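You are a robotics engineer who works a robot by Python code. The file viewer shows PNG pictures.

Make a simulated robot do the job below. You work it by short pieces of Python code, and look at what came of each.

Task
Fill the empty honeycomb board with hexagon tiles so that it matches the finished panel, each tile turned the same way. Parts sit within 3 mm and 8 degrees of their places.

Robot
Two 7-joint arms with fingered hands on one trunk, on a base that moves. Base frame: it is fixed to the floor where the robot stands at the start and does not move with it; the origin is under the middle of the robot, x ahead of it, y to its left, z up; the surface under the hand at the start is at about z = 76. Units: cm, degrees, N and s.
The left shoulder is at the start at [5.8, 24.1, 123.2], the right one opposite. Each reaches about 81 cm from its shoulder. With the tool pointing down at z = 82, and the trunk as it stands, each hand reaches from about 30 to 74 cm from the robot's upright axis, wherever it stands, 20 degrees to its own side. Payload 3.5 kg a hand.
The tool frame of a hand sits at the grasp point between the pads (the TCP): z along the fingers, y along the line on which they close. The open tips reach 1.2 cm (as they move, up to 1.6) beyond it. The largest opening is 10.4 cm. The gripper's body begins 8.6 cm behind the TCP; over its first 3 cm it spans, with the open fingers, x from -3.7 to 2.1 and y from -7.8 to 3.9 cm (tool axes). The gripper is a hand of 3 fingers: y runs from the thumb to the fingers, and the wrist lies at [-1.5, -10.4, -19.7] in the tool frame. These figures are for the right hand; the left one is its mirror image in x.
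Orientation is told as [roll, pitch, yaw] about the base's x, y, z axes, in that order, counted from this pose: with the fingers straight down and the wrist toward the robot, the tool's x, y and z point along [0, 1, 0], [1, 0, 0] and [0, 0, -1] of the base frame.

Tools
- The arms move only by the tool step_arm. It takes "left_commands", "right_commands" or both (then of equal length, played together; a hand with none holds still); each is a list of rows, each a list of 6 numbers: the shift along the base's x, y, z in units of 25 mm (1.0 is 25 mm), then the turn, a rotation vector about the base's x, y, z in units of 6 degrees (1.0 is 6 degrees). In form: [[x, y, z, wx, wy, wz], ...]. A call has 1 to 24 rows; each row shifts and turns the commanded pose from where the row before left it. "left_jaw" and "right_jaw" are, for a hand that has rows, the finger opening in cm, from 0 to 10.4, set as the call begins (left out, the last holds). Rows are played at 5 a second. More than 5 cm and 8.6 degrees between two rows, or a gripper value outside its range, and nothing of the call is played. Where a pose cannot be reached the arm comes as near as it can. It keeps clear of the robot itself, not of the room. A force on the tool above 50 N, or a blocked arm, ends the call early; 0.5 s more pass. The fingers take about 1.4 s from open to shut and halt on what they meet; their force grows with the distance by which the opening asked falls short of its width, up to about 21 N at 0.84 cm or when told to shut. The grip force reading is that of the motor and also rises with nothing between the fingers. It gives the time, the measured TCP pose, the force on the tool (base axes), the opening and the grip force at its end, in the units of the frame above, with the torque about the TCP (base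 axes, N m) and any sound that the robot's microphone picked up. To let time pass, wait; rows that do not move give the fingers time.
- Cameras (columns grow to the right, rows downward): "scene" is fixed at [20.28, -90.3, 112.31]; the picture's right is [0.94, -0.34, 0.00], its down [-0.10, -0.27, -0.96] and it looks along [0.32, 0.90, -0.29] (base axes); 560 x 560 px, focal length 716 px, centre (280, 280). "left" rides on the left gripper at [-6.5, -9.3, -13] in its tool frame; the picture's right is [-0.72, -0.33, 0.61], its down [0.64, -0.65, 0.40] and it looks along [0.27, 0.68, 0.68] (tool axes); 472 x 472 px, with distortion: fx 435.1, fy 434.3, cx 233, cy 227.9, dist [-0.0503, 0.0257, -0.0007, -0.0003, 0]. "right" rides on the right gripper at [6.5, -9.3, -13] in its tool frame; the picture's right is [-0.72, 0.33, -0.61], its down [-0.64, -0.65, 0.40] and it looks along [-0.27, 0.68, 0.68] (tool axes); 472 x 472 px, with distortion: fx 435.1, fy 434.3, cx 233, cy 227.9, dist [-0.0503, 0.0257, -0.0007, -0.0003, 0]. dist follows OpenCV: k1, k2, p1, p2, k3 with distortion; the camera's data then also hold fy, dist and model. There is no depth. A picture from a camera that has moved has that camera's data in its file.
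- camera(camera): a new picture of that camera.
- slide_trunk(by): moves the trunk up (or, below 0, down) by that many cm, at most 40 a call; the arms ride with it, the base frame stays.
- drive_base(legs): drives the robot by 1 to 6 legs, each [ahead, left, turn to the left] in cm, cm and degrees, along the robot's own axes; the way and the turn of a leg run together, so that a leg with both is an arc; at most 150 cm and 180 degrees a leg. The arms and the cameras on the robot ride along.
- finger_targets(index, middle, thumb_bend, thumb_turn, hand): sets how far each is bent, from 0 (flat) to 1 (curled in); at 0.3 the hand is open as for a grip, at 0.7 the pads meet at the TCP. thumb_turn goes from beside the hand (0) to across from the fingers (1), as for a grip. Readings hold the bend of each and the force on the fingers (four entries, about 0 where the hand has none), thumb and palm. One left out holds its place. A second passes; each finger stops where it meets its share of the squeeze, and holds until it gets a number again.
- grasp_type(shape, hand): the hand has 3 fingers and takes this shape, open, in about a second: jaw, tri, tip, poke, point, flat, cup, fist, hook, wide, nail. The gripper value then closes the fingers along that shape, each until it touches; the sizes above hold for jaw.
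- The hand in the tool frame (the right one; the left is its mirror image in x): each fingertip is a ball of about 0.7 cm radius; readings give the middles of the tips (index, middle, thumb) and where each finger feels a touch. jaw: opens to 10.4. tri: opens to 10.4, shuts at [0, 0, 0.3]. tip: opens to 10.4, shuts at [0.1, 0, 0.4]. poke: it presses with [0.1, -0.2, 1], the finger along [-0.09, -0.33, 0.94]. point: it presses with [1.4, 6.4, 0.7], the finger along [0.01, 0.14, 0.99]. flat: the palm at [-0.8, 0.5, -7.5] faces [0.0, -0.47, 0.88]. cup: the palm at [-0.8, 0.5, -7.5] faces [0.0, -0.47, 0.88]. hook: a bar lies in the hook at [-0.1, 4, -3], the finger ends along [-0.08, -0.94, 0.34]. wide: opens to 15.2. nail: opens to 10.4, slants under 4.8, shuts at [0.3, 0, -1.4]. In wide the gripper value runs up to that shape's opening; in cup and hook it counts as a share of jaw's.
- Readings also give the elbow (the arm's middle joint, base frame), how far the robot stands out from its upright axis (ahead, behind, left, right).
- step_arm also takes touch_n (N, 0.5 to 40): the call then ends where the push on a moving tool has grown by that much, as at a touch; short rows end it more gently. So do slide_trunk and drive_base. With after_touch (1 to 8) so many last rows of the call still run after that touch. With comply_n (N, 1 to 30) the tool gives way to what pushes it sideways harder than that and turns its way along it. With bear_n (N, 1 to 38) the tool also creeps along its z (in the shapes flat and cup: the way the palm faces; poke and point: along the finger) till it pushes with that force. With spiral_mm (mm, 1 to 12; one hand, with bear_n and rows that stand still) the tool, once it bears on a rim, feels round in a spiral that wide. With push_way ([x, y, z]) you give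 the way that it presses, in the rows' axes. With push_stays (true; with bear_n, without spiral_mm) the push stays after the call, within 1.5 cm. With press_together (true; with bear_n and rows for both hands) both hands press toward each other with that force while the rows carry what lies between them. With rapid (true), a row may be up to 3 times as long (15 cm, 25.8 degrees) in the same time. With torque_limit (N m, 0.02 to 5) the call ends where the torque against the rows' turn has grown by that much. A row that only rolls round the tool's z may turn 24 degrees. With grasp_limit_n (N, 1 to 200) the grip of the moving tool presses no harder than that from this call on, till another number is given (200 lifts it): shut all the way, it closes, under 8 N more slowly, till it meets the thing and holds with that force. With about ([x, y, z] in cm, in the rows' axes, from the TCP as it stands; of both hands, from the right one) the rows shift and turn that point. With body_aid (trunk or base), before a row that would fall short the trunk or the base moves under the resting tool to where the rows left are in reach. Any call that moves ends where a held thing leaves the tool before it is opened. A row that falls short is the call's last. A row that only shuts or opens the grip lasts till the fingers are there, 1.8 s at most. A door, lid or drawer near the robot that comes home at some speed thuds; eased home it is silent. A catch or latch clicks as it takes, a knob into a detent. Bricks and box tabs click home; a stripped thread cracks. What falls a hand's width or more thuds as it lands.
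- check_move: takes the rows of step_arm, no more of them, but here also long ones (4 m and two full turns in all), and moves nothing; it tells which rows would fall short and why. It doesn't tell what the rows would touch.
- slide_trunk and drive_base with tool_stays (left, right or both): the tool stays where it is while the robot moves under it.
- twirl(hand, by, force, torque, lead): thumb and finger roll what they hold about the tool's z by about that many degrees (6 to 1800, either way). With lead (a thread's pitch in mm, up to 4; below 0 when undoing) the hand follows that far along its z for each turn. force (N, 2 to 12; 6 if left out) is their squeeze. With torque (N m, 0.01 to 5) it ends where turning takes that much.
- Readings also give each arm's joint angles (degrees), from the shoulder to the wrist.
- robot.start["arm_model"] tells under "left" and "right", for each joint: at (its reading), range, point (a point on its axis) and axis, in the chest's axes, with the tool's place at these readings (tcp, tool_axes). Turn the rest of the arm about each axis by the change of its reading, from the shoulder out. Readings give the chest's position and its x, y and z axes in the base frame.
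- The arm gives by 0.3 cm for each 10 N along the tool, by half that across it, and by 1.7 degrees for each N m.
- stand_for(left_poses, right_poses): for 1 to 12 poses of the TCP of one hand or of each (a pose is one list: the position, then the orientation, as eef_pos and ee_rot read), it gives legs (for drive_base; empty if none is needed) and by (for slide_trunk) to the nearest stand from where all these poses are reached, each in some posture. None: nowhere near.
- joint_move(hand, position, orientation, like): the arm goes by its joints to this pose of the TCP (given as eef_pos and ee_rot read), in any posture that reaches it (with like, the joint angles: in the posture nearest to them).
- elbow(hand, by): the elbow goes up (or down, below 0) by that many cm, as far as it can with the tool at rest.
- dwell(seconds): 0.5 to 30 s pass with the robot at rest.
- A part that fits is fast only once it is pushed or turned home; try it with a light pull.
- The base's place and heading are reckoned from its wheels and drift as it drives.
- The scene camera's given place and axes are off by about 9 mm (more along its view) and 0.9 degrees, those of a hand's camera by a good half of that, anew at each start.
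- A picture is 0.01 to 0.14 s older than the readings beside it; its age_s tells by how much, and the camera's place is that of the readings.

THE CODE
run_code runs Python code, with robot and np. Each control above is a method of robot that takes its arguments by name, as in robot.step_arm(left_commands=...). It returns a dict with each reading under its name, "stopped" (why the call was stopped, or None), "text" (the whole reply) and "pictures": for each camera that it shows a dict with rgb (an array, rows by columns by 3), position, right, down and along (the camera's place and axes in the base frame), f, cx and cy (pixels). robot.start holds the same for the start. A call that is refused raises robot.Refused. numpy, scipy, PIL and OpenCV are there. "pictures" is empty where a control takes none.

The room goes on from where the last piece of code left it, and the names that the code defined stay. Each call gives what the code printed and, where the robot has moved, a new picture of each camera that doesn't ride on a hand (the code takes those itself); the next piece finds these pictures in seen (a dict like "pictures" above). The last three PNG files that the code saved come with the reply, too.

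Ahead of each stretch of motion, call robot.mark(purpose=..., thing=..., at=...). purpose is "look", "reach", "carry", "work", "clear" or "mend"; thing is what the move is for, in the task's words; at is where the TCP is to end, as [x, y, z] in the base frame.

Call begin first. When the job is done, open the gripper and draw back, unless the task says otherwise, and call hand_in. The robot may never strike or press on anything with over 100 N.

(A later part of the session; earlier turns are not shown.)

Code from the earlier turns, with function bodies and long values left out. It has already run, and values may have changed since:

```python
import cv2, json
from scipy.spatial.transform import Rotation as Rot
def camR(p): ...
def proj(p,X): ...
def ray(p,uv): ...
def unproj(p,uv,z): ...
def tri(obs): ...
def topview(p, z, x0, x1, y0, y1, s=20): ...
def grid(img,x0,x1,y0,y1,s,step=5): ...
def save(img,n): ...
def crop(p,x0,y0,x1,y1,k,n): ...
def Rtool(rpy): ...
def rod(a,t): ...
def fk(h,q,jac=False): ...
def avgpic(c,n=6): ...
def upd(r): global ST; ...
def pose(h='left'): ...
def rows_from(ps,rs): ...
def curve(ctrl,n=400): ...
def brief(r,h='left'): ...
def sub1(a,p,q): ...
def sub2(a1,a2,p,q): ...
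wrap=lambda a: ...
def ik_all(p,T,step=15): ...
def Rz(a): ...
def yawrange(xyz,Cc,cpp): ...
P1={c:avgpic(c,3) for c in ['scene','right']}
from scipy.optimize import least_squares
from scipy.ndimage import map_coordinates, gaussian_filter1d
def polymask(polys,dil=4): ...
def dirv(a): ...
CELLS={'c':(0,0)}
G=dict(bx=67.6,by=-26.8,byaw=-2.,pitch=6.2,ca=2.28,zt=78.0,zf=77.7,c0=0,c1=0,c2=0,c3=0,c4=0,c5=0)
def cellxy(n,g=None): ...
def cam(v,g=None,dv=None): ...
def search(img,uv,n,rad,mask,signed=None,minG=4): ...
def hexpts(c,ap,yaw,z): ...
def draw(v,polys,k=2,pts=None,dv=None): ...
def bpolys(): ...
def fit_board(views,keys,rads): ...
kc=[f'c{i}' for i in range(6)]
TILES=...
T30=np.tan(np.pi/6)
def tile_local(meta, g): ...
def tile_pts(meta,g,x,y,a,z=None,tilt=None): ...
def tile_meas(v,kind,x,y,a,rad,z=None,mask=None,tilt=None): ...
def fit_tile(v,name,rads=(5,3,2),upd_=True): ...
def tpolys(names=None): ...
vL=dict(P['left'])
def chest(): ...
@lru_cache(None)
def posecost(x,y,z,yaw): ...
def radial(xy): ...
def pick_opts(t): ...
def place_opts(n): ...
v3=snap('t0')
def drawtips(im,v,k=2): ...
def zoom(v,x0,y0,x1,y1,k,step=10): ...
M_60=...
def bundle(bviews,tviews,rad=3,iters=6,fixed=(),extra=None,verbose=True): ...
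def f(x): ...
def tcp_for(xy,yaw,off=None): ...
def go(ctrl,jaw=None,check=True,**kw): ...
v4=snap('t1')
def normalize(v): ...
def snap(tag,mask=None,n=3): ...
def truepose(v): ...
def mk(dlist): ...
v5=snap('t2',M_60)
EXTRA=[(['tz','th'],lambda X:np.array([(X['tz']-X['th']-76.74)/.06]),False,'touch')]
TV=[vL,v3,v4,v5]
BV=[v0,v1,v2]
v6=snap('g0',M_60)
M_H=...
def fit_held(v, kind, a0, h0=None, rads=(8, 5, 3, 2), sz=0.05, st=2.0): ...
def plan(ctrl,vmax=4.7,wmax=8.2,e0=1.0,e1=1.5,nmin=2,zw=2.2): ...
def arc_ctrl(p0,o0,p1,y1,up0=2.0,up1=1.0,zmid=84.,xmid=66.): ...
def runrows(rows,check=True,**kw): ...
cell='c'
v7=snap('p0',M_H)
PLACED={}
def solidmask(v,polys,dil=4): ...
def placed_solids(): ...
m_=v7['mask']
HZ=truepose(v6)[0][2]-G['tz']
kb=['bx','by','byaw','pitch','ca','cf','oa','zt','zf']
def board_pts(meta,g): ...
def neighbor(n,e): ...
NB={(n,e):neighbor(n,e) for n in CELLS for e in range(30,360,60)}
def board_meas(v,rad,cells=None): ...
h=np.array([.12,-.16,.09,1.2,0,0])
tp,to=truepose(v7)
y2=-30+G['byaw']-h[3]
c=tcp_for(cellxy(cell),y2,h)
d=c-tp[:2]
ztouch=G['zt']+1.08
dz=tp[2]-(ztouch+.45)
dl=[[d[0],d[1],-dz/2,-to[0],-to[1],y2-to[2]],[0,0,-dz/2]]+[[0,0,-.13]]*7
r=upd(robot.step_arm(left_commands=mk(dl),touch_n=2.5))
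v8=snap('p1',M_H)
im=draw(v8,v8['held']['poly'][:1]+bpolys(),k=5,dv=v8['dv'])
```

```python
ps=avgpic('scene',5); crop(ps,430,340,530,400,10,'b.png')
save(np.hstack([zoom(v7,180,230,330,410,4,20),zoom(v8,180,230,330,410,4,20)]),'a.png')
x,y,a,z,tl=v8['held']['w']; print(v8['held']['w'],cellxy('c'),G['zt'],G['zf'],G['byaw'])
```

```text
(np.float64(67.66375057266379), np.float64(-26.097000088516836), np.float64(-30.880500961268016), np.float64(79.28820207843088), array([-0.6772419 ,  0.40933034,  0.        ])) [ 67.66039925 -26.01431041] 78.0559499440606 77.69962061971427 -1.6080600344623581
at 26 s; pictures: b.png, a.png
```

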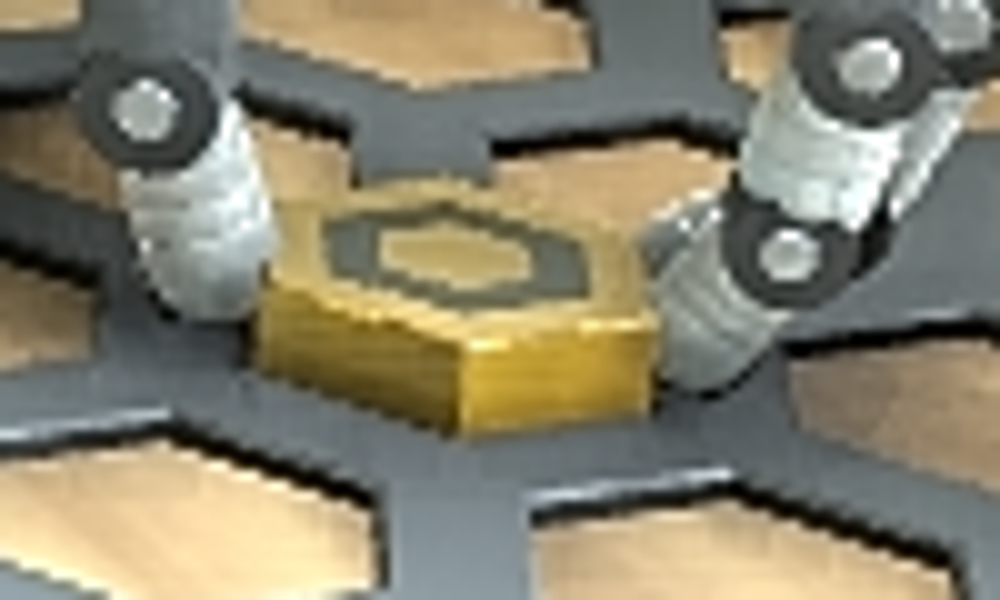

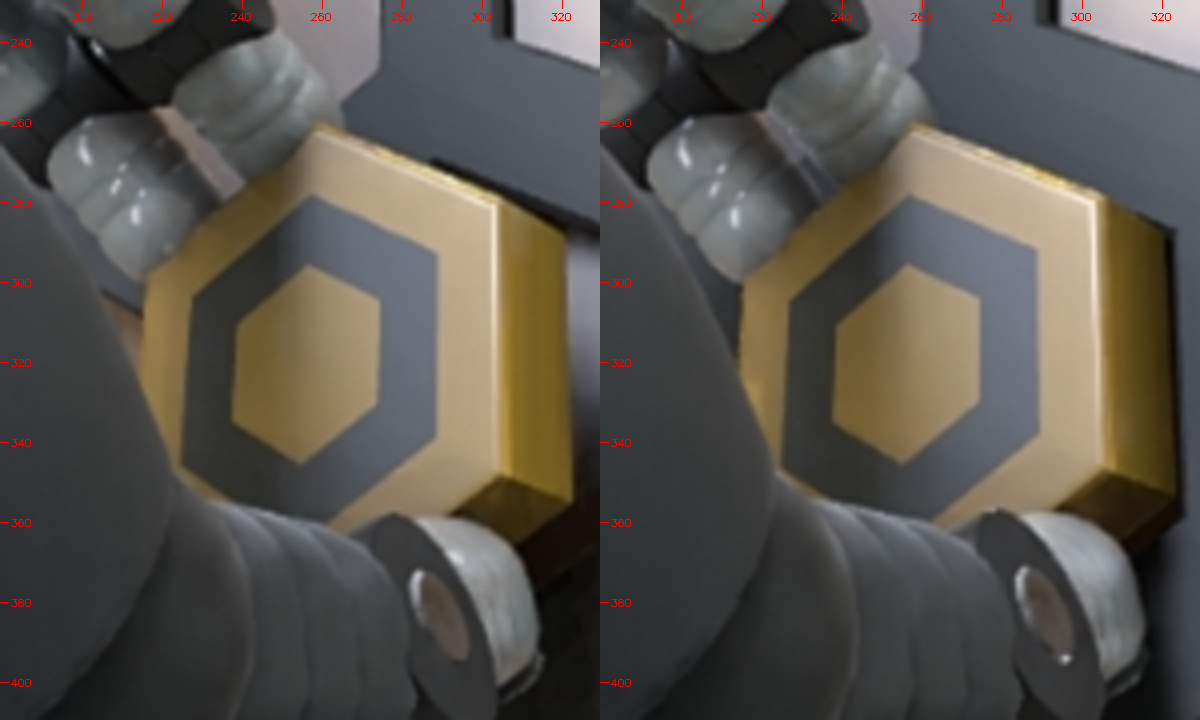

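```python
def cam2(p,c):
    R=camR(p); Rn=Rot.from_rotvec(c[3:6],degrees=True).as_matrix()@R; q=dict(p); q.update(position=p['position']+c[:3]@R,right=Rn[0],down=Rn[1],along=Rn[2]); return q
def search2(img,uv,n,rad,signed):
    big=np.zeros((600,600),bool); 
    s=np.arange(-rad-2,rad+2.01,.25); pts=uv[:,None,:]+s[None,:,None]*n[:,None,:]
    pr=map_coordinates(img.astype(float).mean(2),[pts[...,1],pts[...,0]],order=1,mode='nearest')
    gm=signed*gaussian_filter1d(pr,2,axis=1,order=1)*4; gm[:,:8]=0; gm[:,-8:]=0
    i=gm.argmax(1); b=gm.max(1); return uv+s[i][:,None]*n,(b>8)&(uv.max(1)<552)
sc=np.zeros(6); S0=P1['scene']
# start from picked cell centres
pk={'h150':(372,357),'h210':(412,412),'c':(473,375),'h30':(423,338)}
pk={'h150':(369,365),'r180':(388,386),'h210':(413,412),'h90':(393,349),'h30':(473,341)}
for n in CELLS: print(n,proj(S0,[*cellxy(n),G['zt']]).round(0),end=' ')
im=cv2.resize(S0['rgb'][310:460,320:560],None,fx=5,fy=5,interpolation=cv2.INTER_CUBIC)
for X in bpolys(): cv2.polylines(im,[np.int32(((proj(S0,X)-[320,310]+.5)*5)*16)],True,(255,0,0),1,cv2.LINE_AA,4)
save(im,'a.png')
```

```text
c [478. 371.] w30 [502. 356.] h30 [524. 342.] w90 [450. 352.] h90 [425. 334.] w150 [424. 367.] h150 [371. 362.] w210 [452. 389.] h210 [422. 408.] w270 [511. 394.] h270 [548. 420.] w330 [535. 376.] h330 [593. 381.] r0 [556. 360.] r60 [474. 338.] r120 [399. 348.] r180 [394. 384.] r240 [484. 414.] r300 [572. 399.]
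at 26 s; pictures: a.png
```

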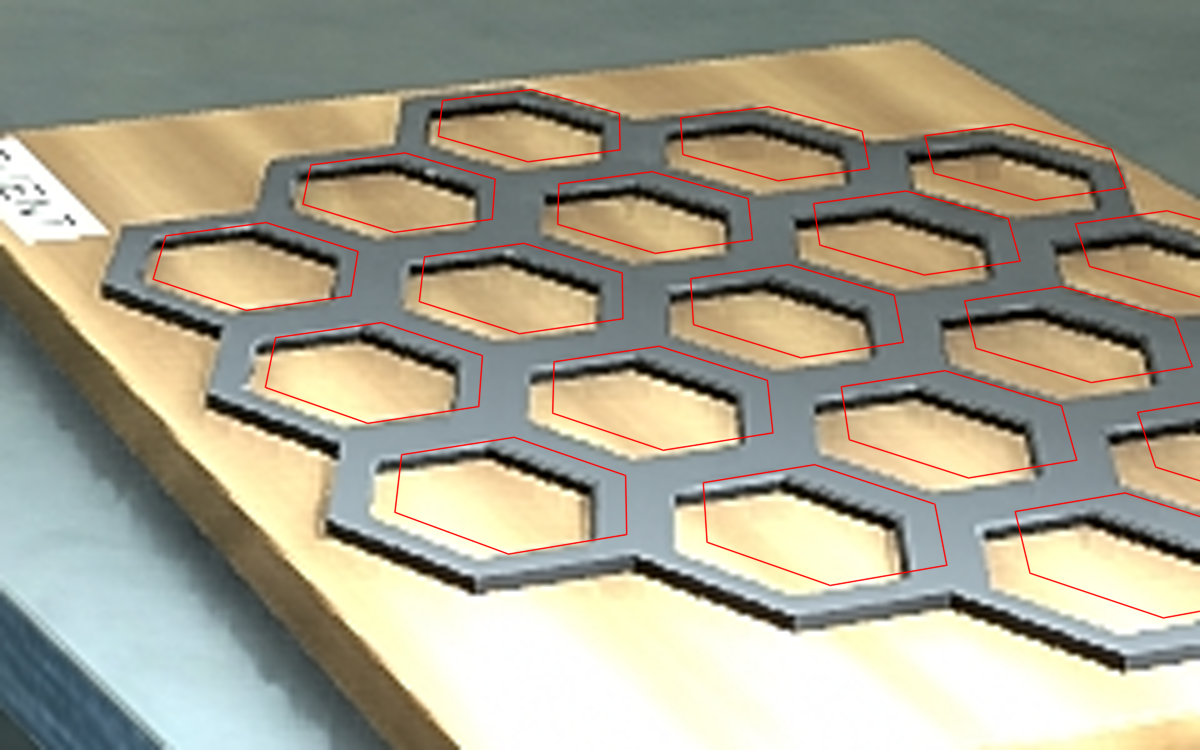

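```python
pk={'h90':(520,127),'h150':(240,272),'h210':(482,505),'h30':(1005,178),'r240':(790,540),'c':(772,326)}
s=least_squares(lambda c:np.r_[np.concatenate([proj(cam2(S0,c),[*cellxy(n),G['zt']])-(np.array(u)/5-.5+[320,310]) for n,u in pk.items()]),c/1.],np.zeros(6)); sc=s.x
for rad in(3,2,1.5):
    p=cam2(S0,sc); meta=[]
    for n in CELLS:
        r_,a=CELLS[n]; c=cellxy(n)
        for e in range(30,360,60):
            nn=dirv(e+G['byaw']); fc=(p['position'][:2]-c)@nn
            for t_ in(-.5,0,.5): meta.append((r_,a,e,t_,fc>0))
    meta=np.array(meta,float); X=board_pts(meta,G); uv=proj(p,X)
    tg=proj(p,X+.05*np.c_[dirv(meta[:,2]+G['byaw']+90),0*X[:,0]])-uv; out=proj(p,X+.05*np.c_[dirv(meta[:,2]+G['byaw']),0*X[:,0]])-uv
    n=np.stack([-tg[:,1],tg[:,0]],1); n/=np.linalg.norm(n,axis=1)[:,None]; n*=np.sign((n*out).sum(1))[:,None]
    m,ok=search2(S0['rgb'],uv,n,rad,-1)
    def f(x):
        g=dict(G); g['zf']=x[6]; g['cf']=g['ca']=x[7]
        return np.r_[((proj(cam2(S0,x),board_pts(meta[ok],g))-m[ok])*n[ok]).sum(1),x[:6]/1.*.5]
    s=least_squares(f,np.r_[sc,G['zf'],G['ca']],loss='soft_l1',f_scale=.4); sc=s.x[:6]
print(s.x.round(2),G['zt'],np.median(np.abs(s.fun)))
def scene_overlay(ps,v,polys,box,k=10,tips=True):
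    p=cam2(ps,sc); x0,y0,x1,y1=box; im=cv2.resize(ps['rgb'][y0:y1,x0:x1],None,fx=k,fy=k,interpolation=cv2.INTER_CUBIC)
    for X in polys: cv2.polylines(im,[np.int32(((proj(p,X)-[x0,y0]+.5)*k)*16)],True,(255,0,0),1,cv2.LINE_AA,4)
    if tips:
        tp,to=truepose(v)
        for X in v['tips']@Rtool(to).T+tp:
            cv2.circle(im,tuple(np.int32((proj(p,X)-[x0,y0]+.5)*k)),int(k*716*.7/((X-p['position'])@p['along'])),(0,0,255),1)
    return im
save(scene_overlay(ps,v8,v8['held']['poly']+bpolys(),(430,340,530,400),12),'a.png')
```

```text
[ 0.63 -0.41 -1.12  0.23  0.36  1.02 77.75  2.25] 78.0559499440606 0.14481595998922828
at 26 s; pictures: a.png
```

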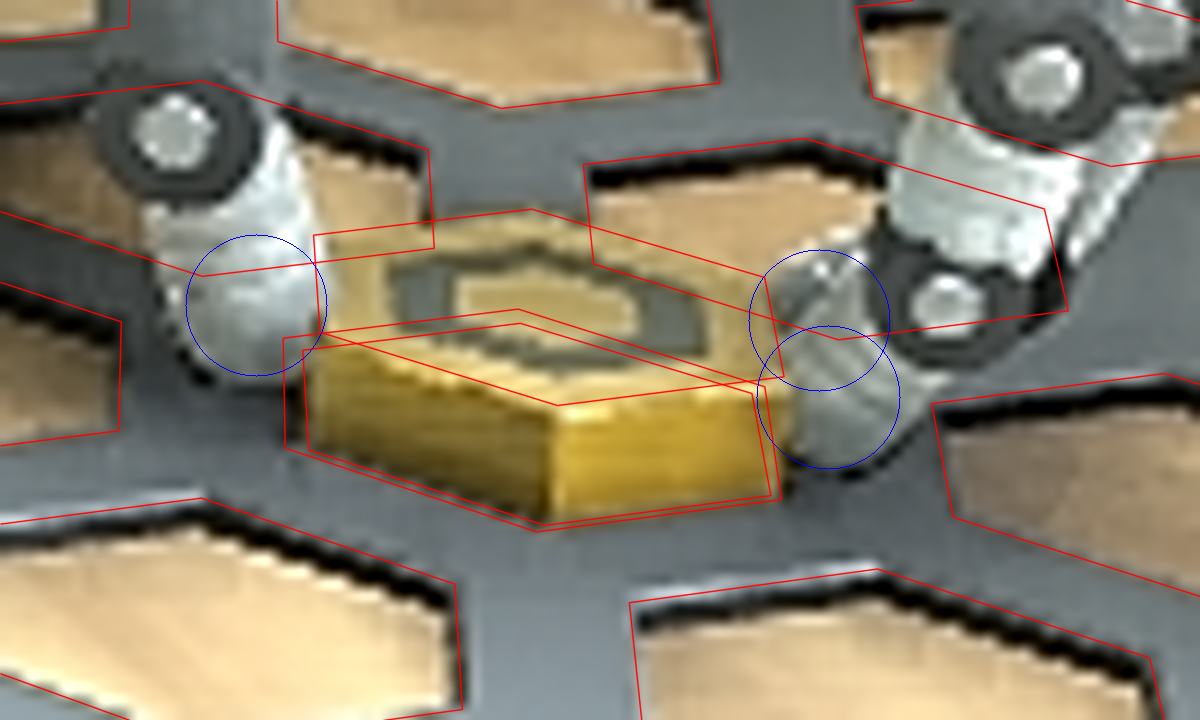

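```python
dl=[[-.04,.11,.02,0,0,-.5],[0,0,0]]+[[0,0,-.1]]*5
r=upd(robot.step_arm(left_commands=mk(dl),touch_n=2.5)); brief(r); print(r['left_fingertips'],r['left_finger forces'],r['left_moment'])
v9=snap('p2',M_H); print(v9['raw'])
print(fit_held(v9,'r',0,h,rads=(3,2),sz=.02,st=.7).round(2))
v9['mask']=M_H|solidmask(v9,[np.concatenate(v9['held']['poly'])]); BV.append(v9); bundle(BV,TV,3,extra=EXTRA,verbose=False); print(truepose(v8),truepose(v9),G['zt'])
m_=v9['mask']; v9['mask']=M_H; fit_held(v9,'r',0,h,rads=(3,2),sz=.02,st=.7); v9['mask']=m_; print(v9['held']['w'],cellxy('c'))
save(np.hstack([zoom(v8,180,230,330,410,4,20),zoom(v9,180,230,330,410,4,20)]),'a.png')
ps=avgpic('scene',5); save(scene_overlay(ps,v9,bpolys(),(430,340,530,400),12),'b.png')
```

```text
t 27.2 stop stopped in row 5 (left hand): the force on the tool changed by as much as was asked; the commanded pose now lies on the row's line, as far along as the tool got pos [67.87, -26.24, 79.37] rot [0.2, 0.0, -33.4] F [-0.2, -0.4, 0.5] w 3.98 gf 8.0 elb [60.9, 7.54, 106.56] q [75.6, 57.6, -88.4, 110.3, 33.5, -64.3, 77.2]
[[-0.6, 2.5, 0.37], [1.14, 2.46, 0.42], [-0.08, -2.88, 0.29]] [5.9, 2.5, 0.1, 0.0, 7.7, 0.0] [-0.04, -0.01, 0.01]
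(array([ 67.87, -26.24,  79.37]), array([ 67.7073003 , -26.20213514,  79.34534402]))
[ 0.12 -0.21  0.03  1.78 -1.01  0.13]
(array([ 67.75862559, -26.29093158,  79.32316596]), array([  0.24248943,   0.16378251, -32.78335806])) (array([ 67.75612426, -26.21010022,  79.32120697]), array([  0.17382776,   0.0700925 , -33.36337068])) 78.07247645461018
(np.float64(67.65091507361542), np.float64(-25.990601446508325), np.float64(-31.56993896271499), np.float64(79.29418982424167), array([-0.5983636 ,  0.75203634,  0.        ])) [ 67.66828708 -26.01304199]
at 27 s; pictures: scene, a.png, b.png
```

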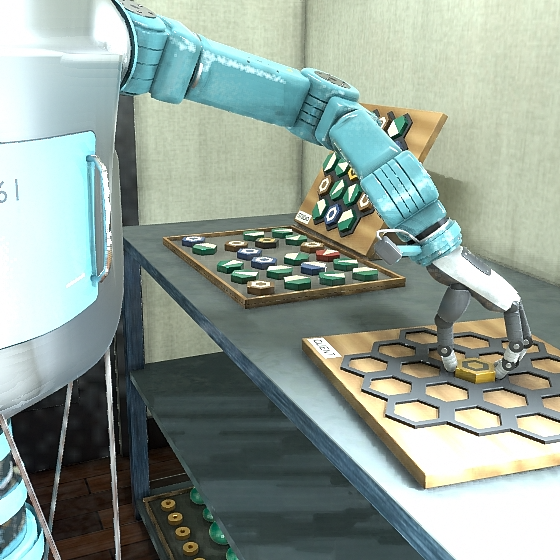

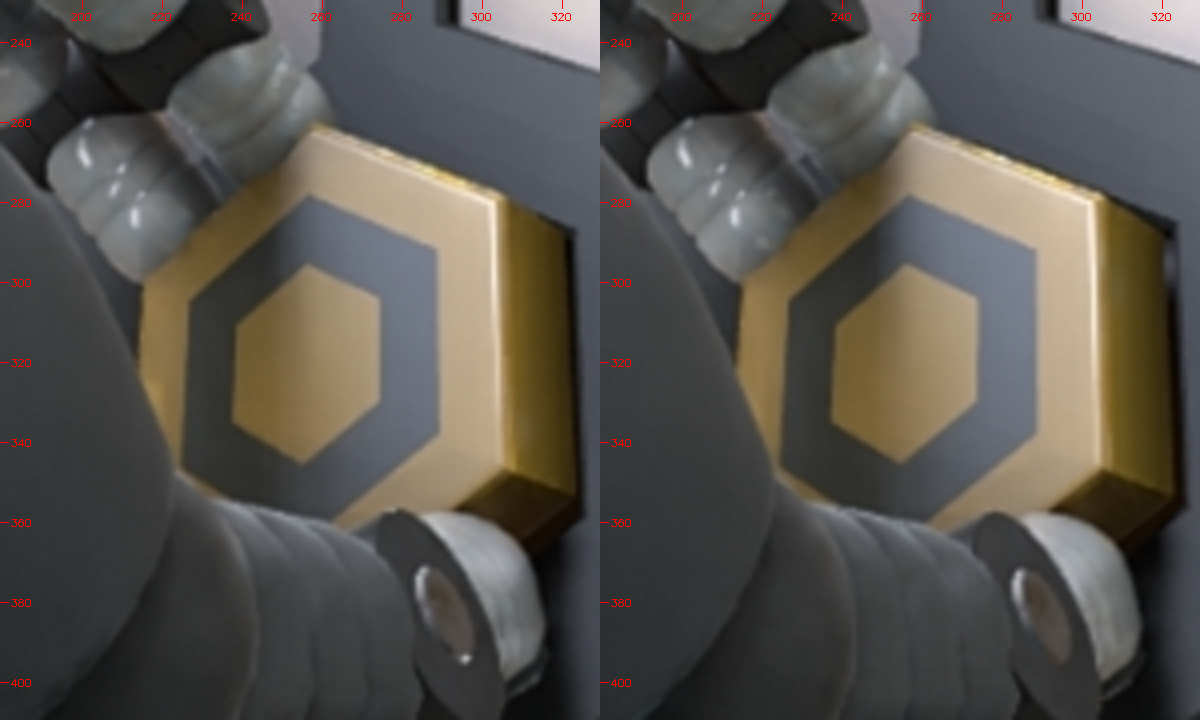

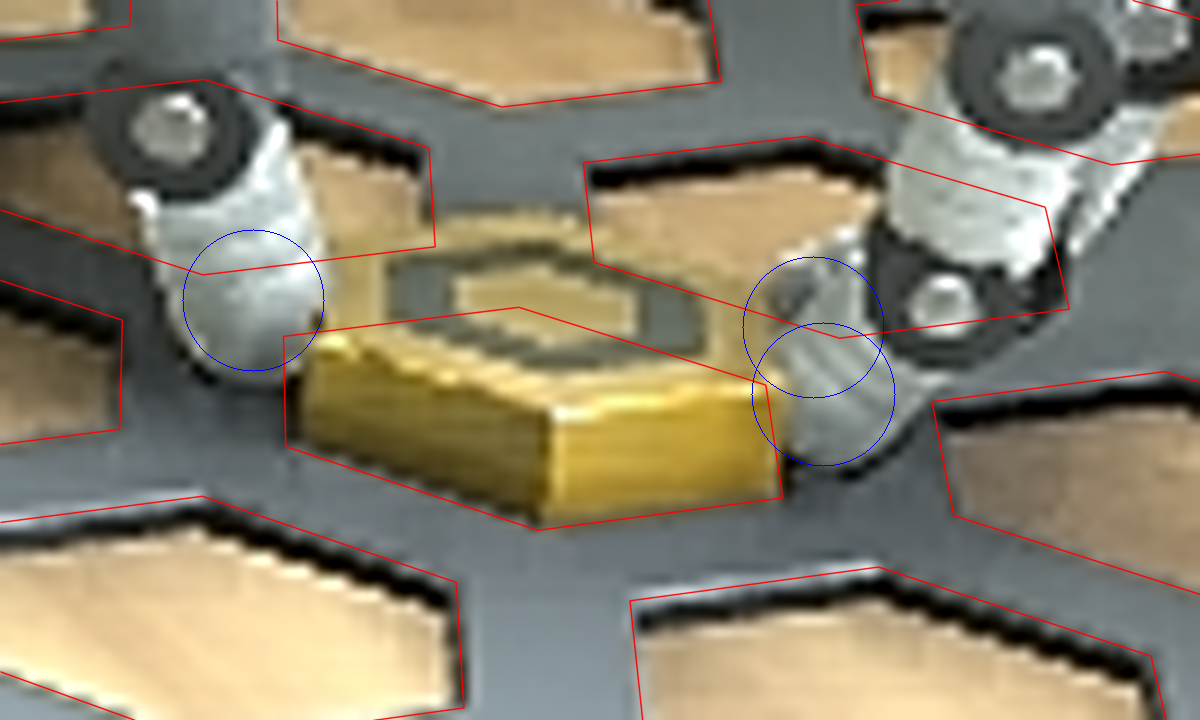

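```python
print(r['text'][:1100])
g=lambda im:(255*(im/255.)**.55).astype(np.uint8)
save(np.hstack([g(zoom(v,285,265,340,385,8,10)) for v in (v7,v8,v9)]),'a.png')
im=cv2.resize(ps['rgb'][360:390,480:515],None,fx=28,fy=28,interpolation=cv2.INTER_LANCZOS4); save(g(im),'b.png')
```

```text
t: 27.2
left_eef_pos: [67.87, -26.24, 79.37]
left_ee_rot: [0.2, 0.0, -33.4]
left_force: [-0.2, -0.4, 0.5]
left_moment: [-0.04, -0.01, 0.01]
left_grip_width: 3.98
left_grip_force: 8.0
left_shape: jaw
left_bend: [0.56, 0.56, 0.54, 1.0]
left_finger forces: [5.9, 2.5, 0.1, 0.0, 7.7, 0.0]
left_fingertips: [[-0.6, 2.5, 0.37], [1.14, 2.46, 0.42], [-0.08, -2.88, 0.29]]
left_touch: [[-0.6, 2.11, 0.47], [1.05, 2.01, 0.48], [0.02, -2.52, 0.29]]
left_joint angles: [75.6, 57.6, -88.4, 110.3, 33.5, -64.3, 77.2]
left_elbow: [60.9, 7.54, 106.56]
right_eef_pos: [2.11, -47.38, 63.05]
right_ee_rot: [0.1, 35.1, -23.0]
right_force: [-0.2, 0.2, -0.7]
right_moment: [-0.01, 0.02, -0.02]
right_grip_width: 10.41
right_grip_force: 0.1
right_shape: jaw
right_bend: [0.3, 0.3, 0.3, 0.97]
right_finger forces: [0.1, 0.0, 0.1, 0.0, 0.0, 0.1]
right_fingertips: [[0.5, 5.78, 0.29], [-1.16, 5.88, 0.4], [-0.01, -5.94, 0.17]]
right_joint angles: [9.0, 69.1, -57.1, 121.1, 32.8, -58.6, 39.3]
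right_elbow: [-18.2, -54.48, 101.21]
left joints allow a turn about the tool's z of: [40.0, -130.0]
trunk travel left (down, up): [-24
at 27 s; pictures: a.png, b.png
```

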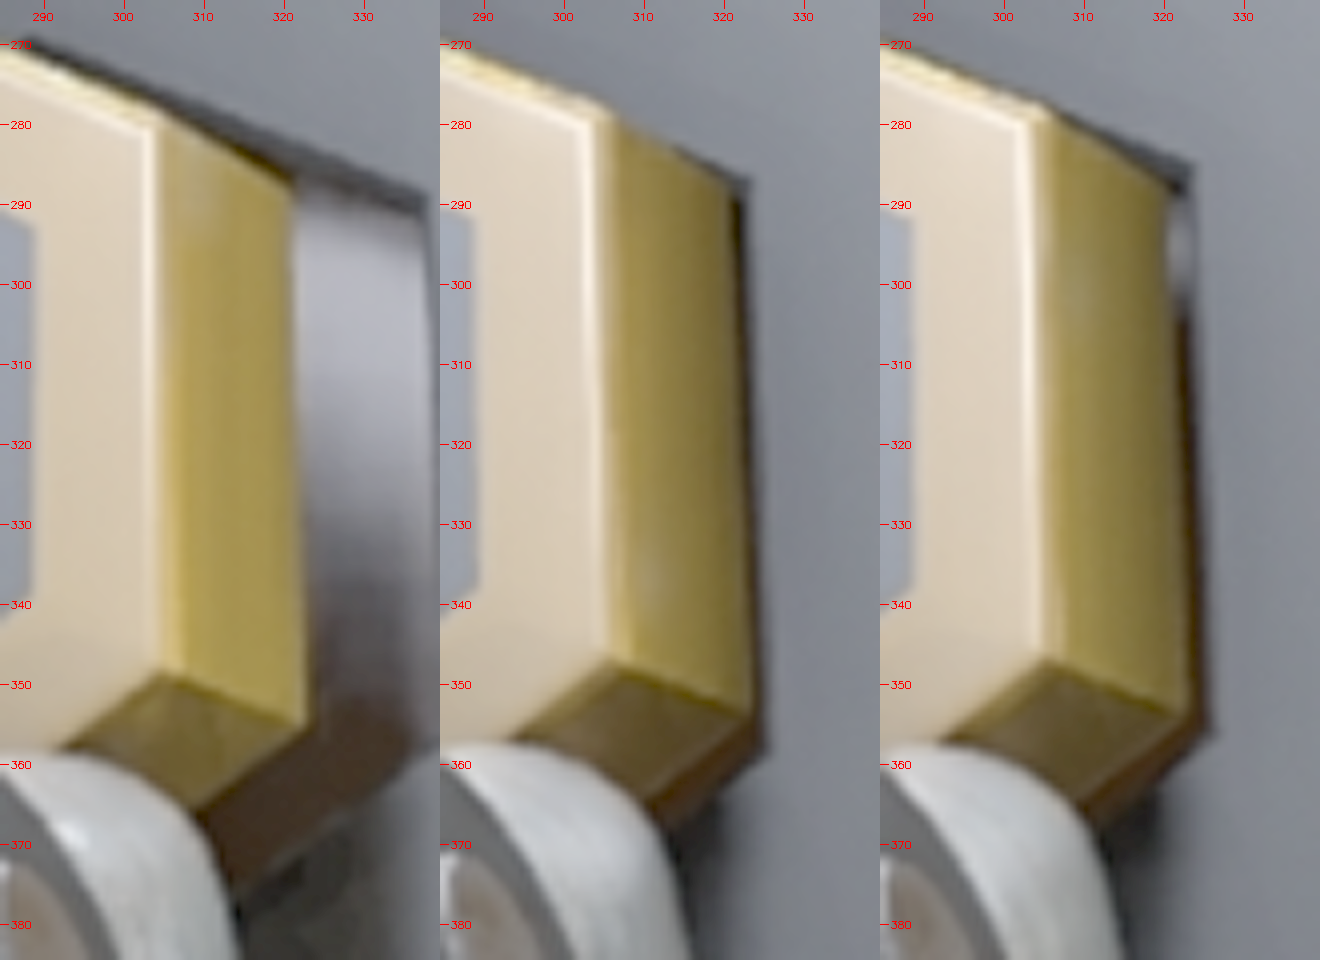

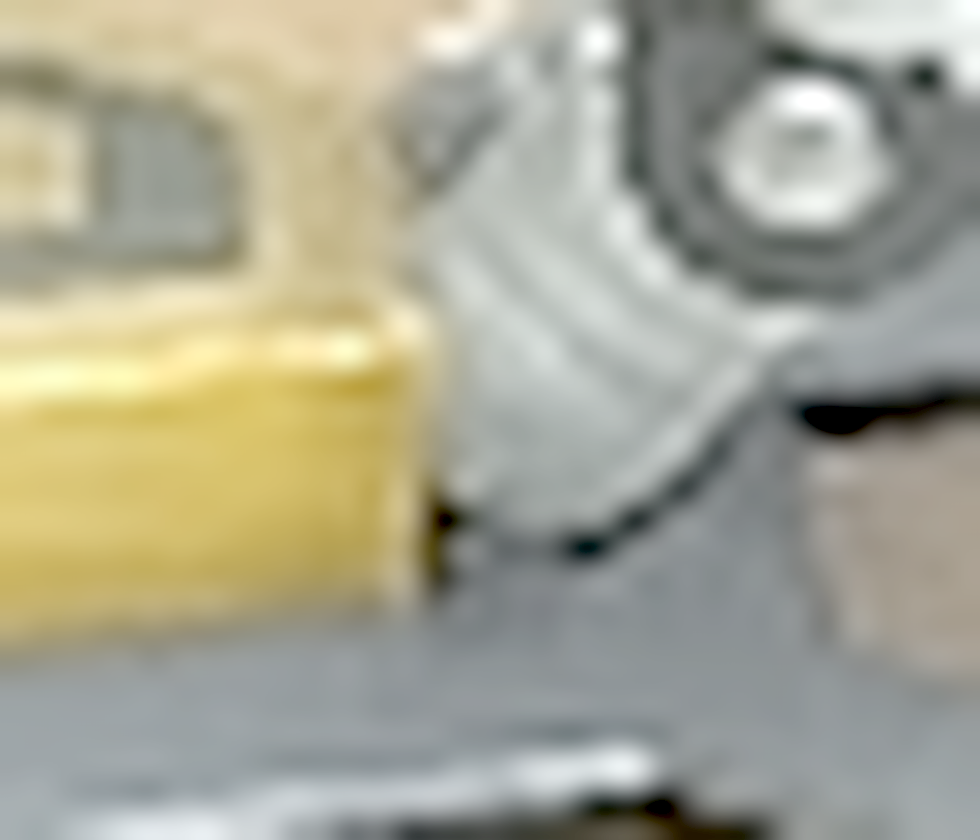

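```python
r=upd(robot.step_arm(left_commands=mk([[0,0,-.16],[0,0,0],[0,0,0],[0,0,0]]))); print(r['text'][:620])
v10=snap('p3',M_H); print(v10['raw'])
save(np.hstack([g(zoom(v,200,235,340,410,4,20)) for v in (v9,v10)]),'a.png')
```

```text
t: 28.1
left_eef_pos: [67.86, -26.25, 79.35]
left_ee_rot: [0.1, -0.1, -33.4]
left_force: [-0.7, -0.4, 4.4]
left_mean force: [-0.84, -0.59, 2.82]
left_moment: [-0.07, -0.03, 0.02]
left_grip_width: 3.98
left_grip_force: 8.2
left_shape: jaw
left_bend: [0.56, 0.56, 0.54, 1.0]
left_finger forces: [7.7, 2.6, 0.0, 0.0, 8.9, 0.1]
left_fingertips: [[-0.47, 2.41, 0.38], [1.14, 2.46, 0.42], [-0.02, -2.95, 0.35]]
left_touch: [[-0.73, 2.37, 0.73], [1.04, 2.0, 0.34], [-0.05, -2.5, 0.4]]
left_joint angles: [75.5, 57.6, -88.3, 110.3, 33.2, -64.2, 77.3]
left_elbow: [60.79, 7.61, 106.11]
right_eef_pos: [2.12, -47.35, 63.0]
right_e
(array([ 67.86, -26.25,  79.35]), array([ 67.70127868, -26.20983306,  79.32706673]))
at 28 s; pictures: scene, a.png
```

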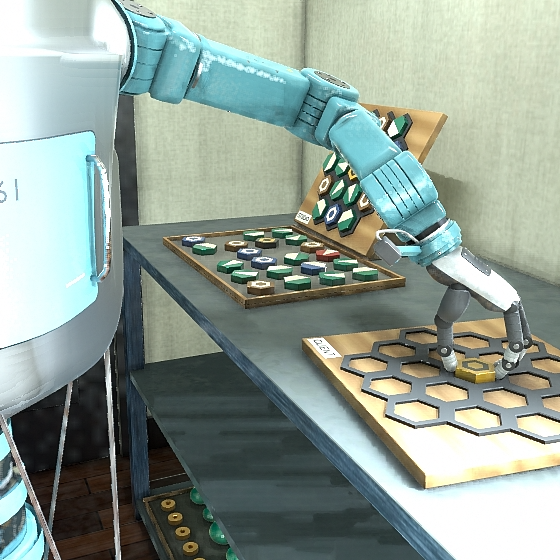

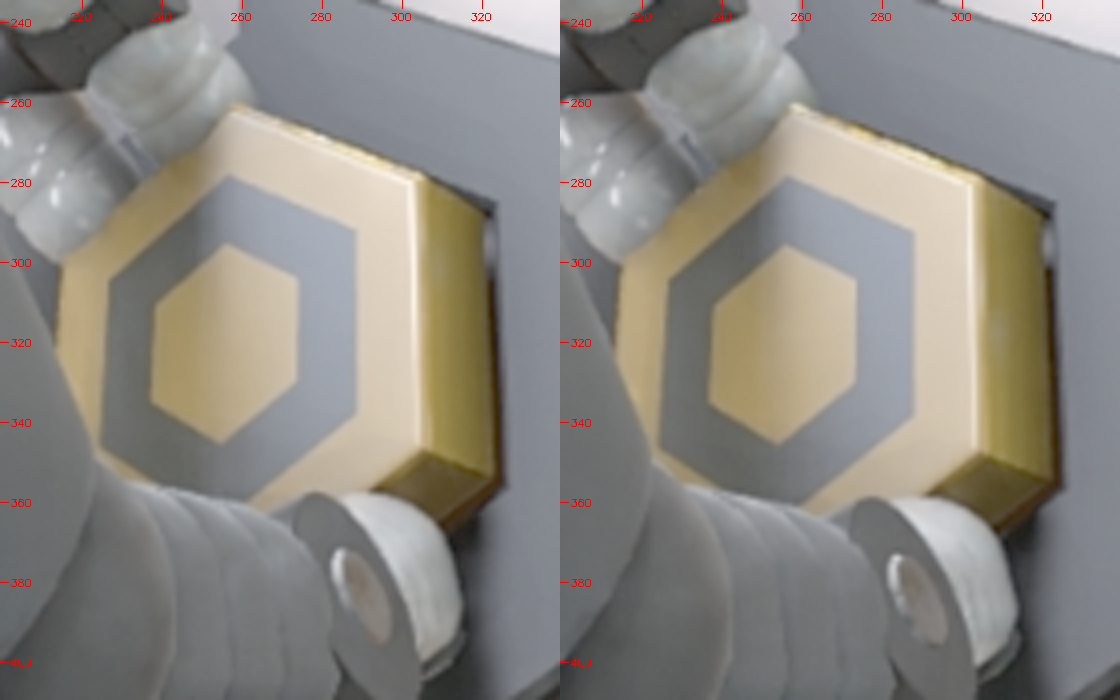

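```python
robot.mark(purpose='clear',thing='yellow hexagon tile',at=[67.8,-26.2,79.4])
r=upd(robot.step_arm(left_commands=mk([[0,0,.15],[0,0,0]]),left_jaw=5.0)); brief(r); print(r['left_fingertips'],r['left_finger forces'],r.get('left_touch'),[k for k in r if 'sound' in k])
v11=snap('p4',M_H); print(v11['raw'])
save(np.hstack([g(zoom(v,200,235,340,410,4,20)) for v in (v10,v11)]),'a.png')
ps=avgpic('scene',5); save(scene_overlay(ps,v11,bpolys(),(430,340,530,400),12),'b.png')
crop(v11,0,0,472,472,2,'c.png')
```

```text
t 29.0 stop None pos [67.84, -26.19, 79.37] rot [0.2, 0.0, -33.4] F [0.0, 1.1, 0.1] w 4.58 gf 0.0 elb [60.48, 7.73, 106.39] q [75.5, 57.7, -88.3, 110.4, 33.4, -64.3, 77.2]
[[-0.59, 2.88, 0.37], [1.05, 2.88, 0.37], [0.0, -3.24, 0.28]] [0.5, 0.2, 0.0, 0.0, 0.1, 0.0] [[-0.91, 3.15, 1.21], None, None] []
(array([ 67.84, -26.19,  79.37]), array([ 67.68629979, -26.15528575,  79.35467537]))
at 29 s; pictures: scene, a.png, b.png, c.png
```

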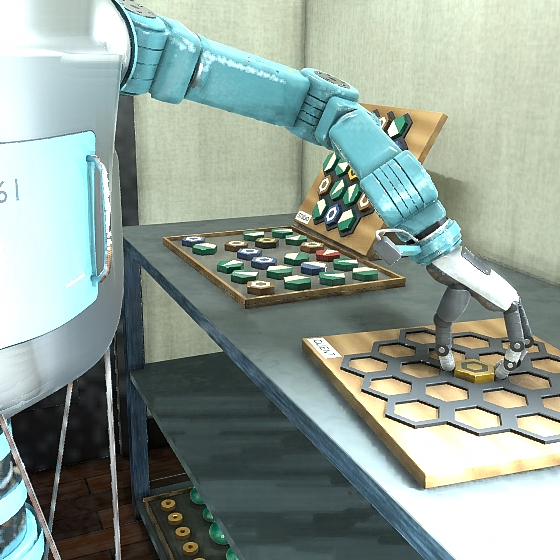

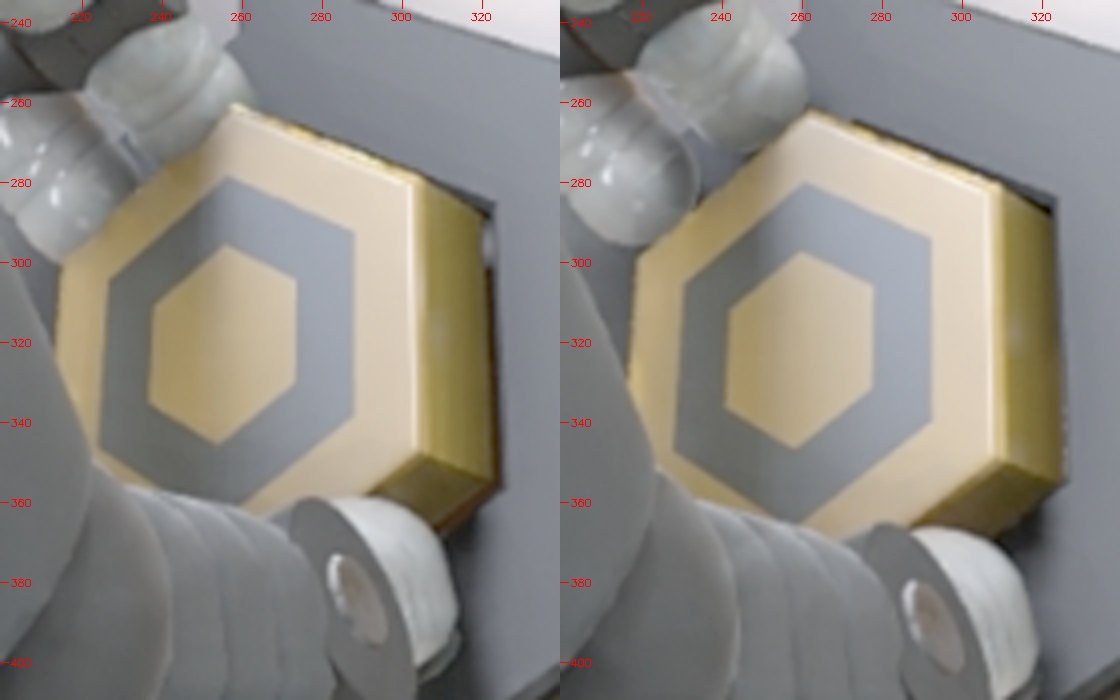

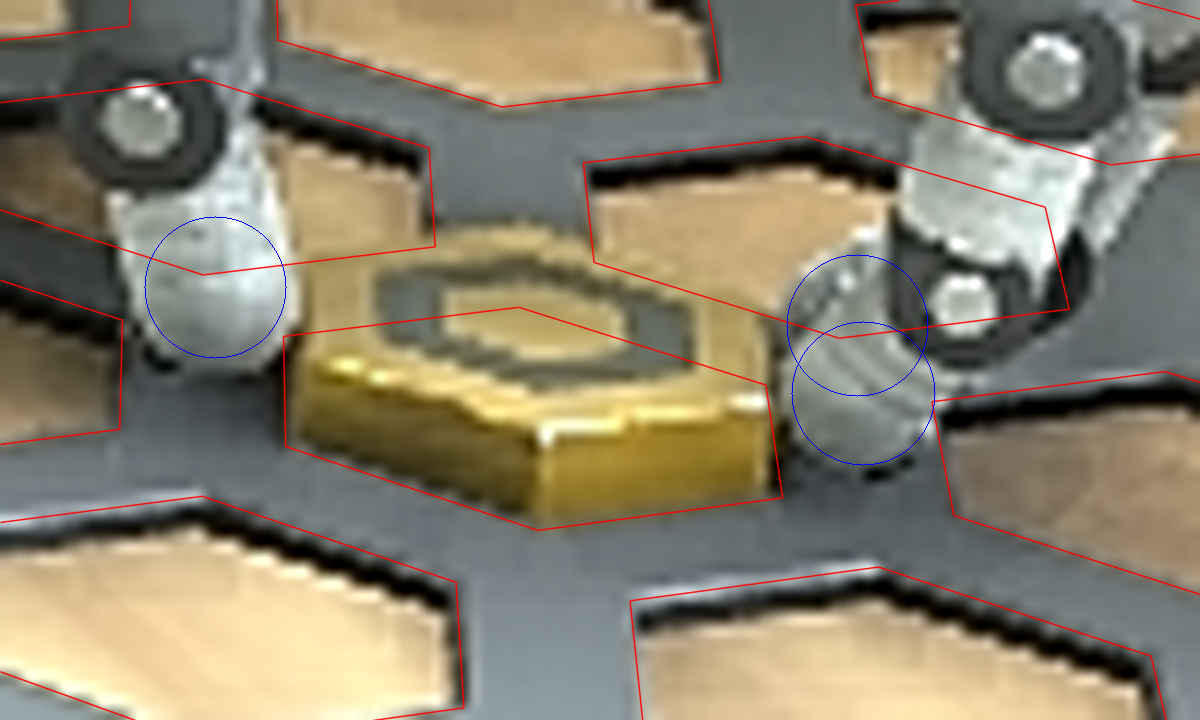

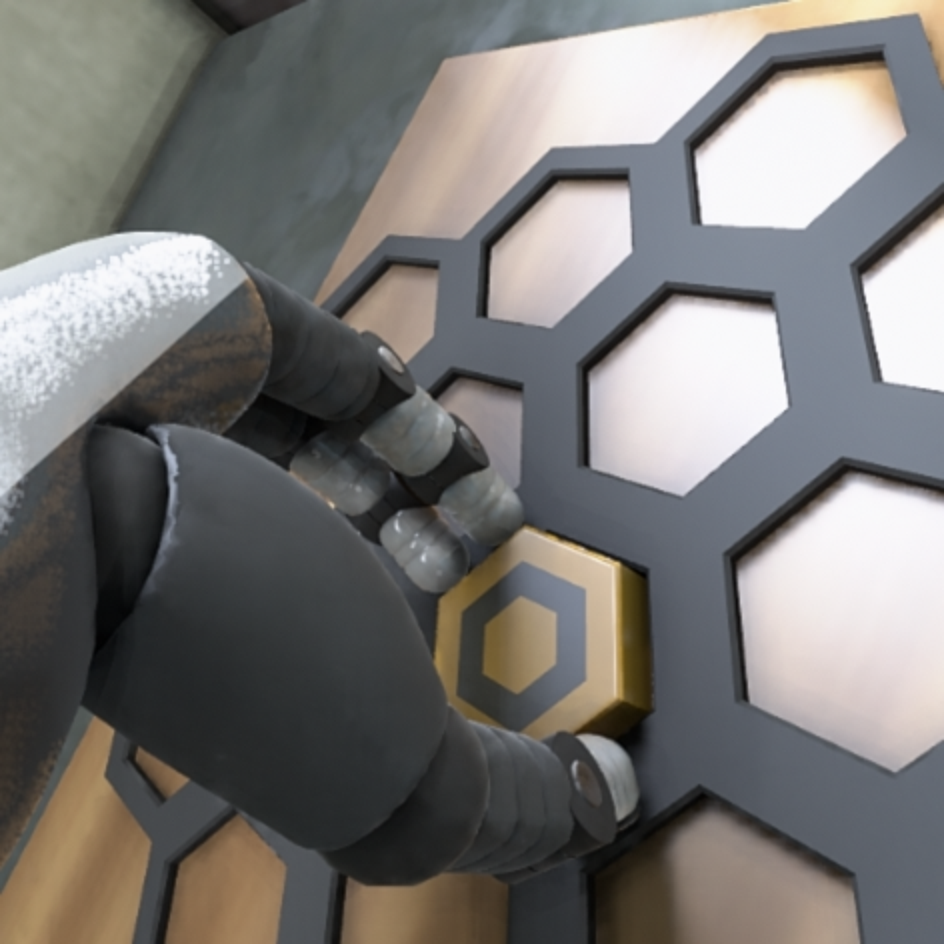

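```python
M_50=polymask([[(0,268),(100,238),(200,228),(250,262),(370,328),(412,368),(425,392),(468,418),(490,462),(522,500),(522,525),(492,547),(468,545),(466,578),(438,594),(412,585),(385,548),(400,575),(430,650),(452,708),(545,738),(590,728),(625,745),(645,800),(630,838),(560,866),(500,888),(440,880),(370,888),(320,858),(80,710),(0,870)]],3)|M_60&False
def fit_seated(v,cell,kind,a,mask,rads=(5,3,2)):
    p=cam(v,dv=v.get('dv')); q=np.array([*cellxy(cell),a,G['zf']+G['th'],0,0])
    for rad in rads:
        m=tile_meas(v,kind,*q[:3],rad,q[3],mask=mask,tilt=q[4:]); k=m[0][:,0]!=1; m=[x[k] for x in m]
        if len(m[0])<15: return None
        s=least_squares(lambda q:np.r_[((proj(p,tile_pts(m[0],G,*q[:4],q[4:]))-m[1])*m[2]).sum(1),(q[3]-G['zf']-G['th'])/.3,q[4:]/6],q,loss='soft_l1',f_scale=.5); q=s.x
    return np.r_[q[:2]-cellxy(cell),q[2]-a,q[3]-G['zf']-G['th'],q[4:],len(m[0])].round(2)
PLACED['c']='C4'; v11['placed']=['c']; v11['mask']=M_50|solidmask(v11,placed_solids()); BV.append(v11)
bundle(BV,TV,3,extra=EXTRA)
print(fit_seated(v11,'c','r',-30+G['byaw'],M_50))
def cv_(v): return cam(v,dv=v.get('dv'))
# panel: ring centres seen in two views
pp={}
pp['r240']=tri([(cv_(vL),(266/2,231/2)),(cv_(v3),(346/2,107/2))])
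print(pp)
print(tri([(cv_(v4),(252/2,225/2)),(cv_(v5),(183/2,175/2))]))
print('corner',tri([(cv_(vL),(452/2,255/2)),(cv_(v3),(667/2,232/2)),(cv_(v4),(812/2,68/2))]))
print('rim corner',tri([(cv_(vL),(641/2,72/2)),(cam2(S0,sc),(405,277))]))
def tv_(v,z): 
    im=topview(cv_(v),z,45,85,8,56,20)
    for n in TILES:
        X=hexpts(TILES[n][2:4],G['ta'],TILES[n][4]+30,0); cv2.polylines(im,[np.int32(np.c_[(56-X[:,1])*20,(85-X[:,0])*20]*16)],True,(255,0,0),1,cv2.LINE_AA,4)
    return grid(im,45,85,8,56,20)
save(tv_(vL,78),'a.png'); save(tv_(v3,78),'b.png')
```

```text
bx=67.673(0.099) by=-26.012(0.049) byaw=-1.578(0.128) pitch=6.229(0.011) ca=2.327(0.005) cf=2.253(0.006) oa=3.123(0.009) zt=78.080(0.092) zf=77.717(0.093) c0=-0.652(0.047) c1=-0.012(0.054) c2=0.151(0.124) c3=0.221(0.083) c4=-0.136(0.063) c5=0.134(0.098) ta=2.163(0.009) th=1.238(0.012) wa=2.027(0.040) ri=0.849(0.007) ro=1.499(0.008) tz=77.998(0.058)
{'dv': (72, 0.36), 'b0': (555, 0.11), 'b1': (450, 0.14), 'b2': (455, 0.15), 'p0': (256, 0.24), 'p1': (270, 0.23), 'p2': (275, 0.31), 'p4': (271, 0.31), 'L': (702, 0.16), 't0': (291, 0.28), 't1': (140, 0.31), 't2': (134, 0.3), 'g0': (153, 0.27), 'tip': (6, 0.49), 'pri': (6, 0.41), 'touch': (1, 0.34)}
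tips [-0.5 -0.5  0.4 -0.2 -0.5  0.9]
b0 [ 0.    0.03  0.03 -0.02 -0.07  0.03]; b1 [ 0.02 -0.03  0.02 -0.02 -0.09  0.  ]; b2 [ 0.02 -0.04  0.   -0.02 -0.06  0.  ]; p0 [-0.01  0.01  0.05 -0.02 -0.03 -0.05]; p1 [ 0.01  0.01 -0.04  0.03 -0.05  0.02]; p2 [-0.02  0.01 -0.03 -0.01  0.06 -0.01]; p4 [-0.03  0.01 -0.03 -0.01  0.05 -0.  ]; L [-0.41  0.64 -0.01  0.    0.06  0.52]; t0 [-0.02 -0.02 -0.   -0.04  0.04 -0.02]; t1 [ 0.03 -0.04 -0.02 -0.03  0.02 -0.02]; t2 [-0.02  0.02  0.01 -0.05 -0.    0.04]; g0 [ 0.01  0.04  0.01 -0.03  0.02  0.  ]; 
[-0.16  0.07 -0.24  0.27 -0.41  1.44 45.  ]
{'r240': (array([83.08442756, 37.39682484, 86.4463412 ]), [array([-0.2, -0.2]), array([0.3, 0.4])])}
(array([77.81907757, 44.36138112, 82.80740982]), [array([-0.7,  1.1]), array([ 0.7, -1.2])])
corner (array([80.69235132, 29.74480098, 76.34157306]), [array([ 0.2, -0.8]), array([-0.2, -0.3]), array([-1.2,  2.5])])
rim corner (array([79.55122808, 12.77015143, 77.48542243]), [array([-1.2, -1.5]), array([-0.8,  1.2])])
at 29 s; pictures: a.png, b.png
```

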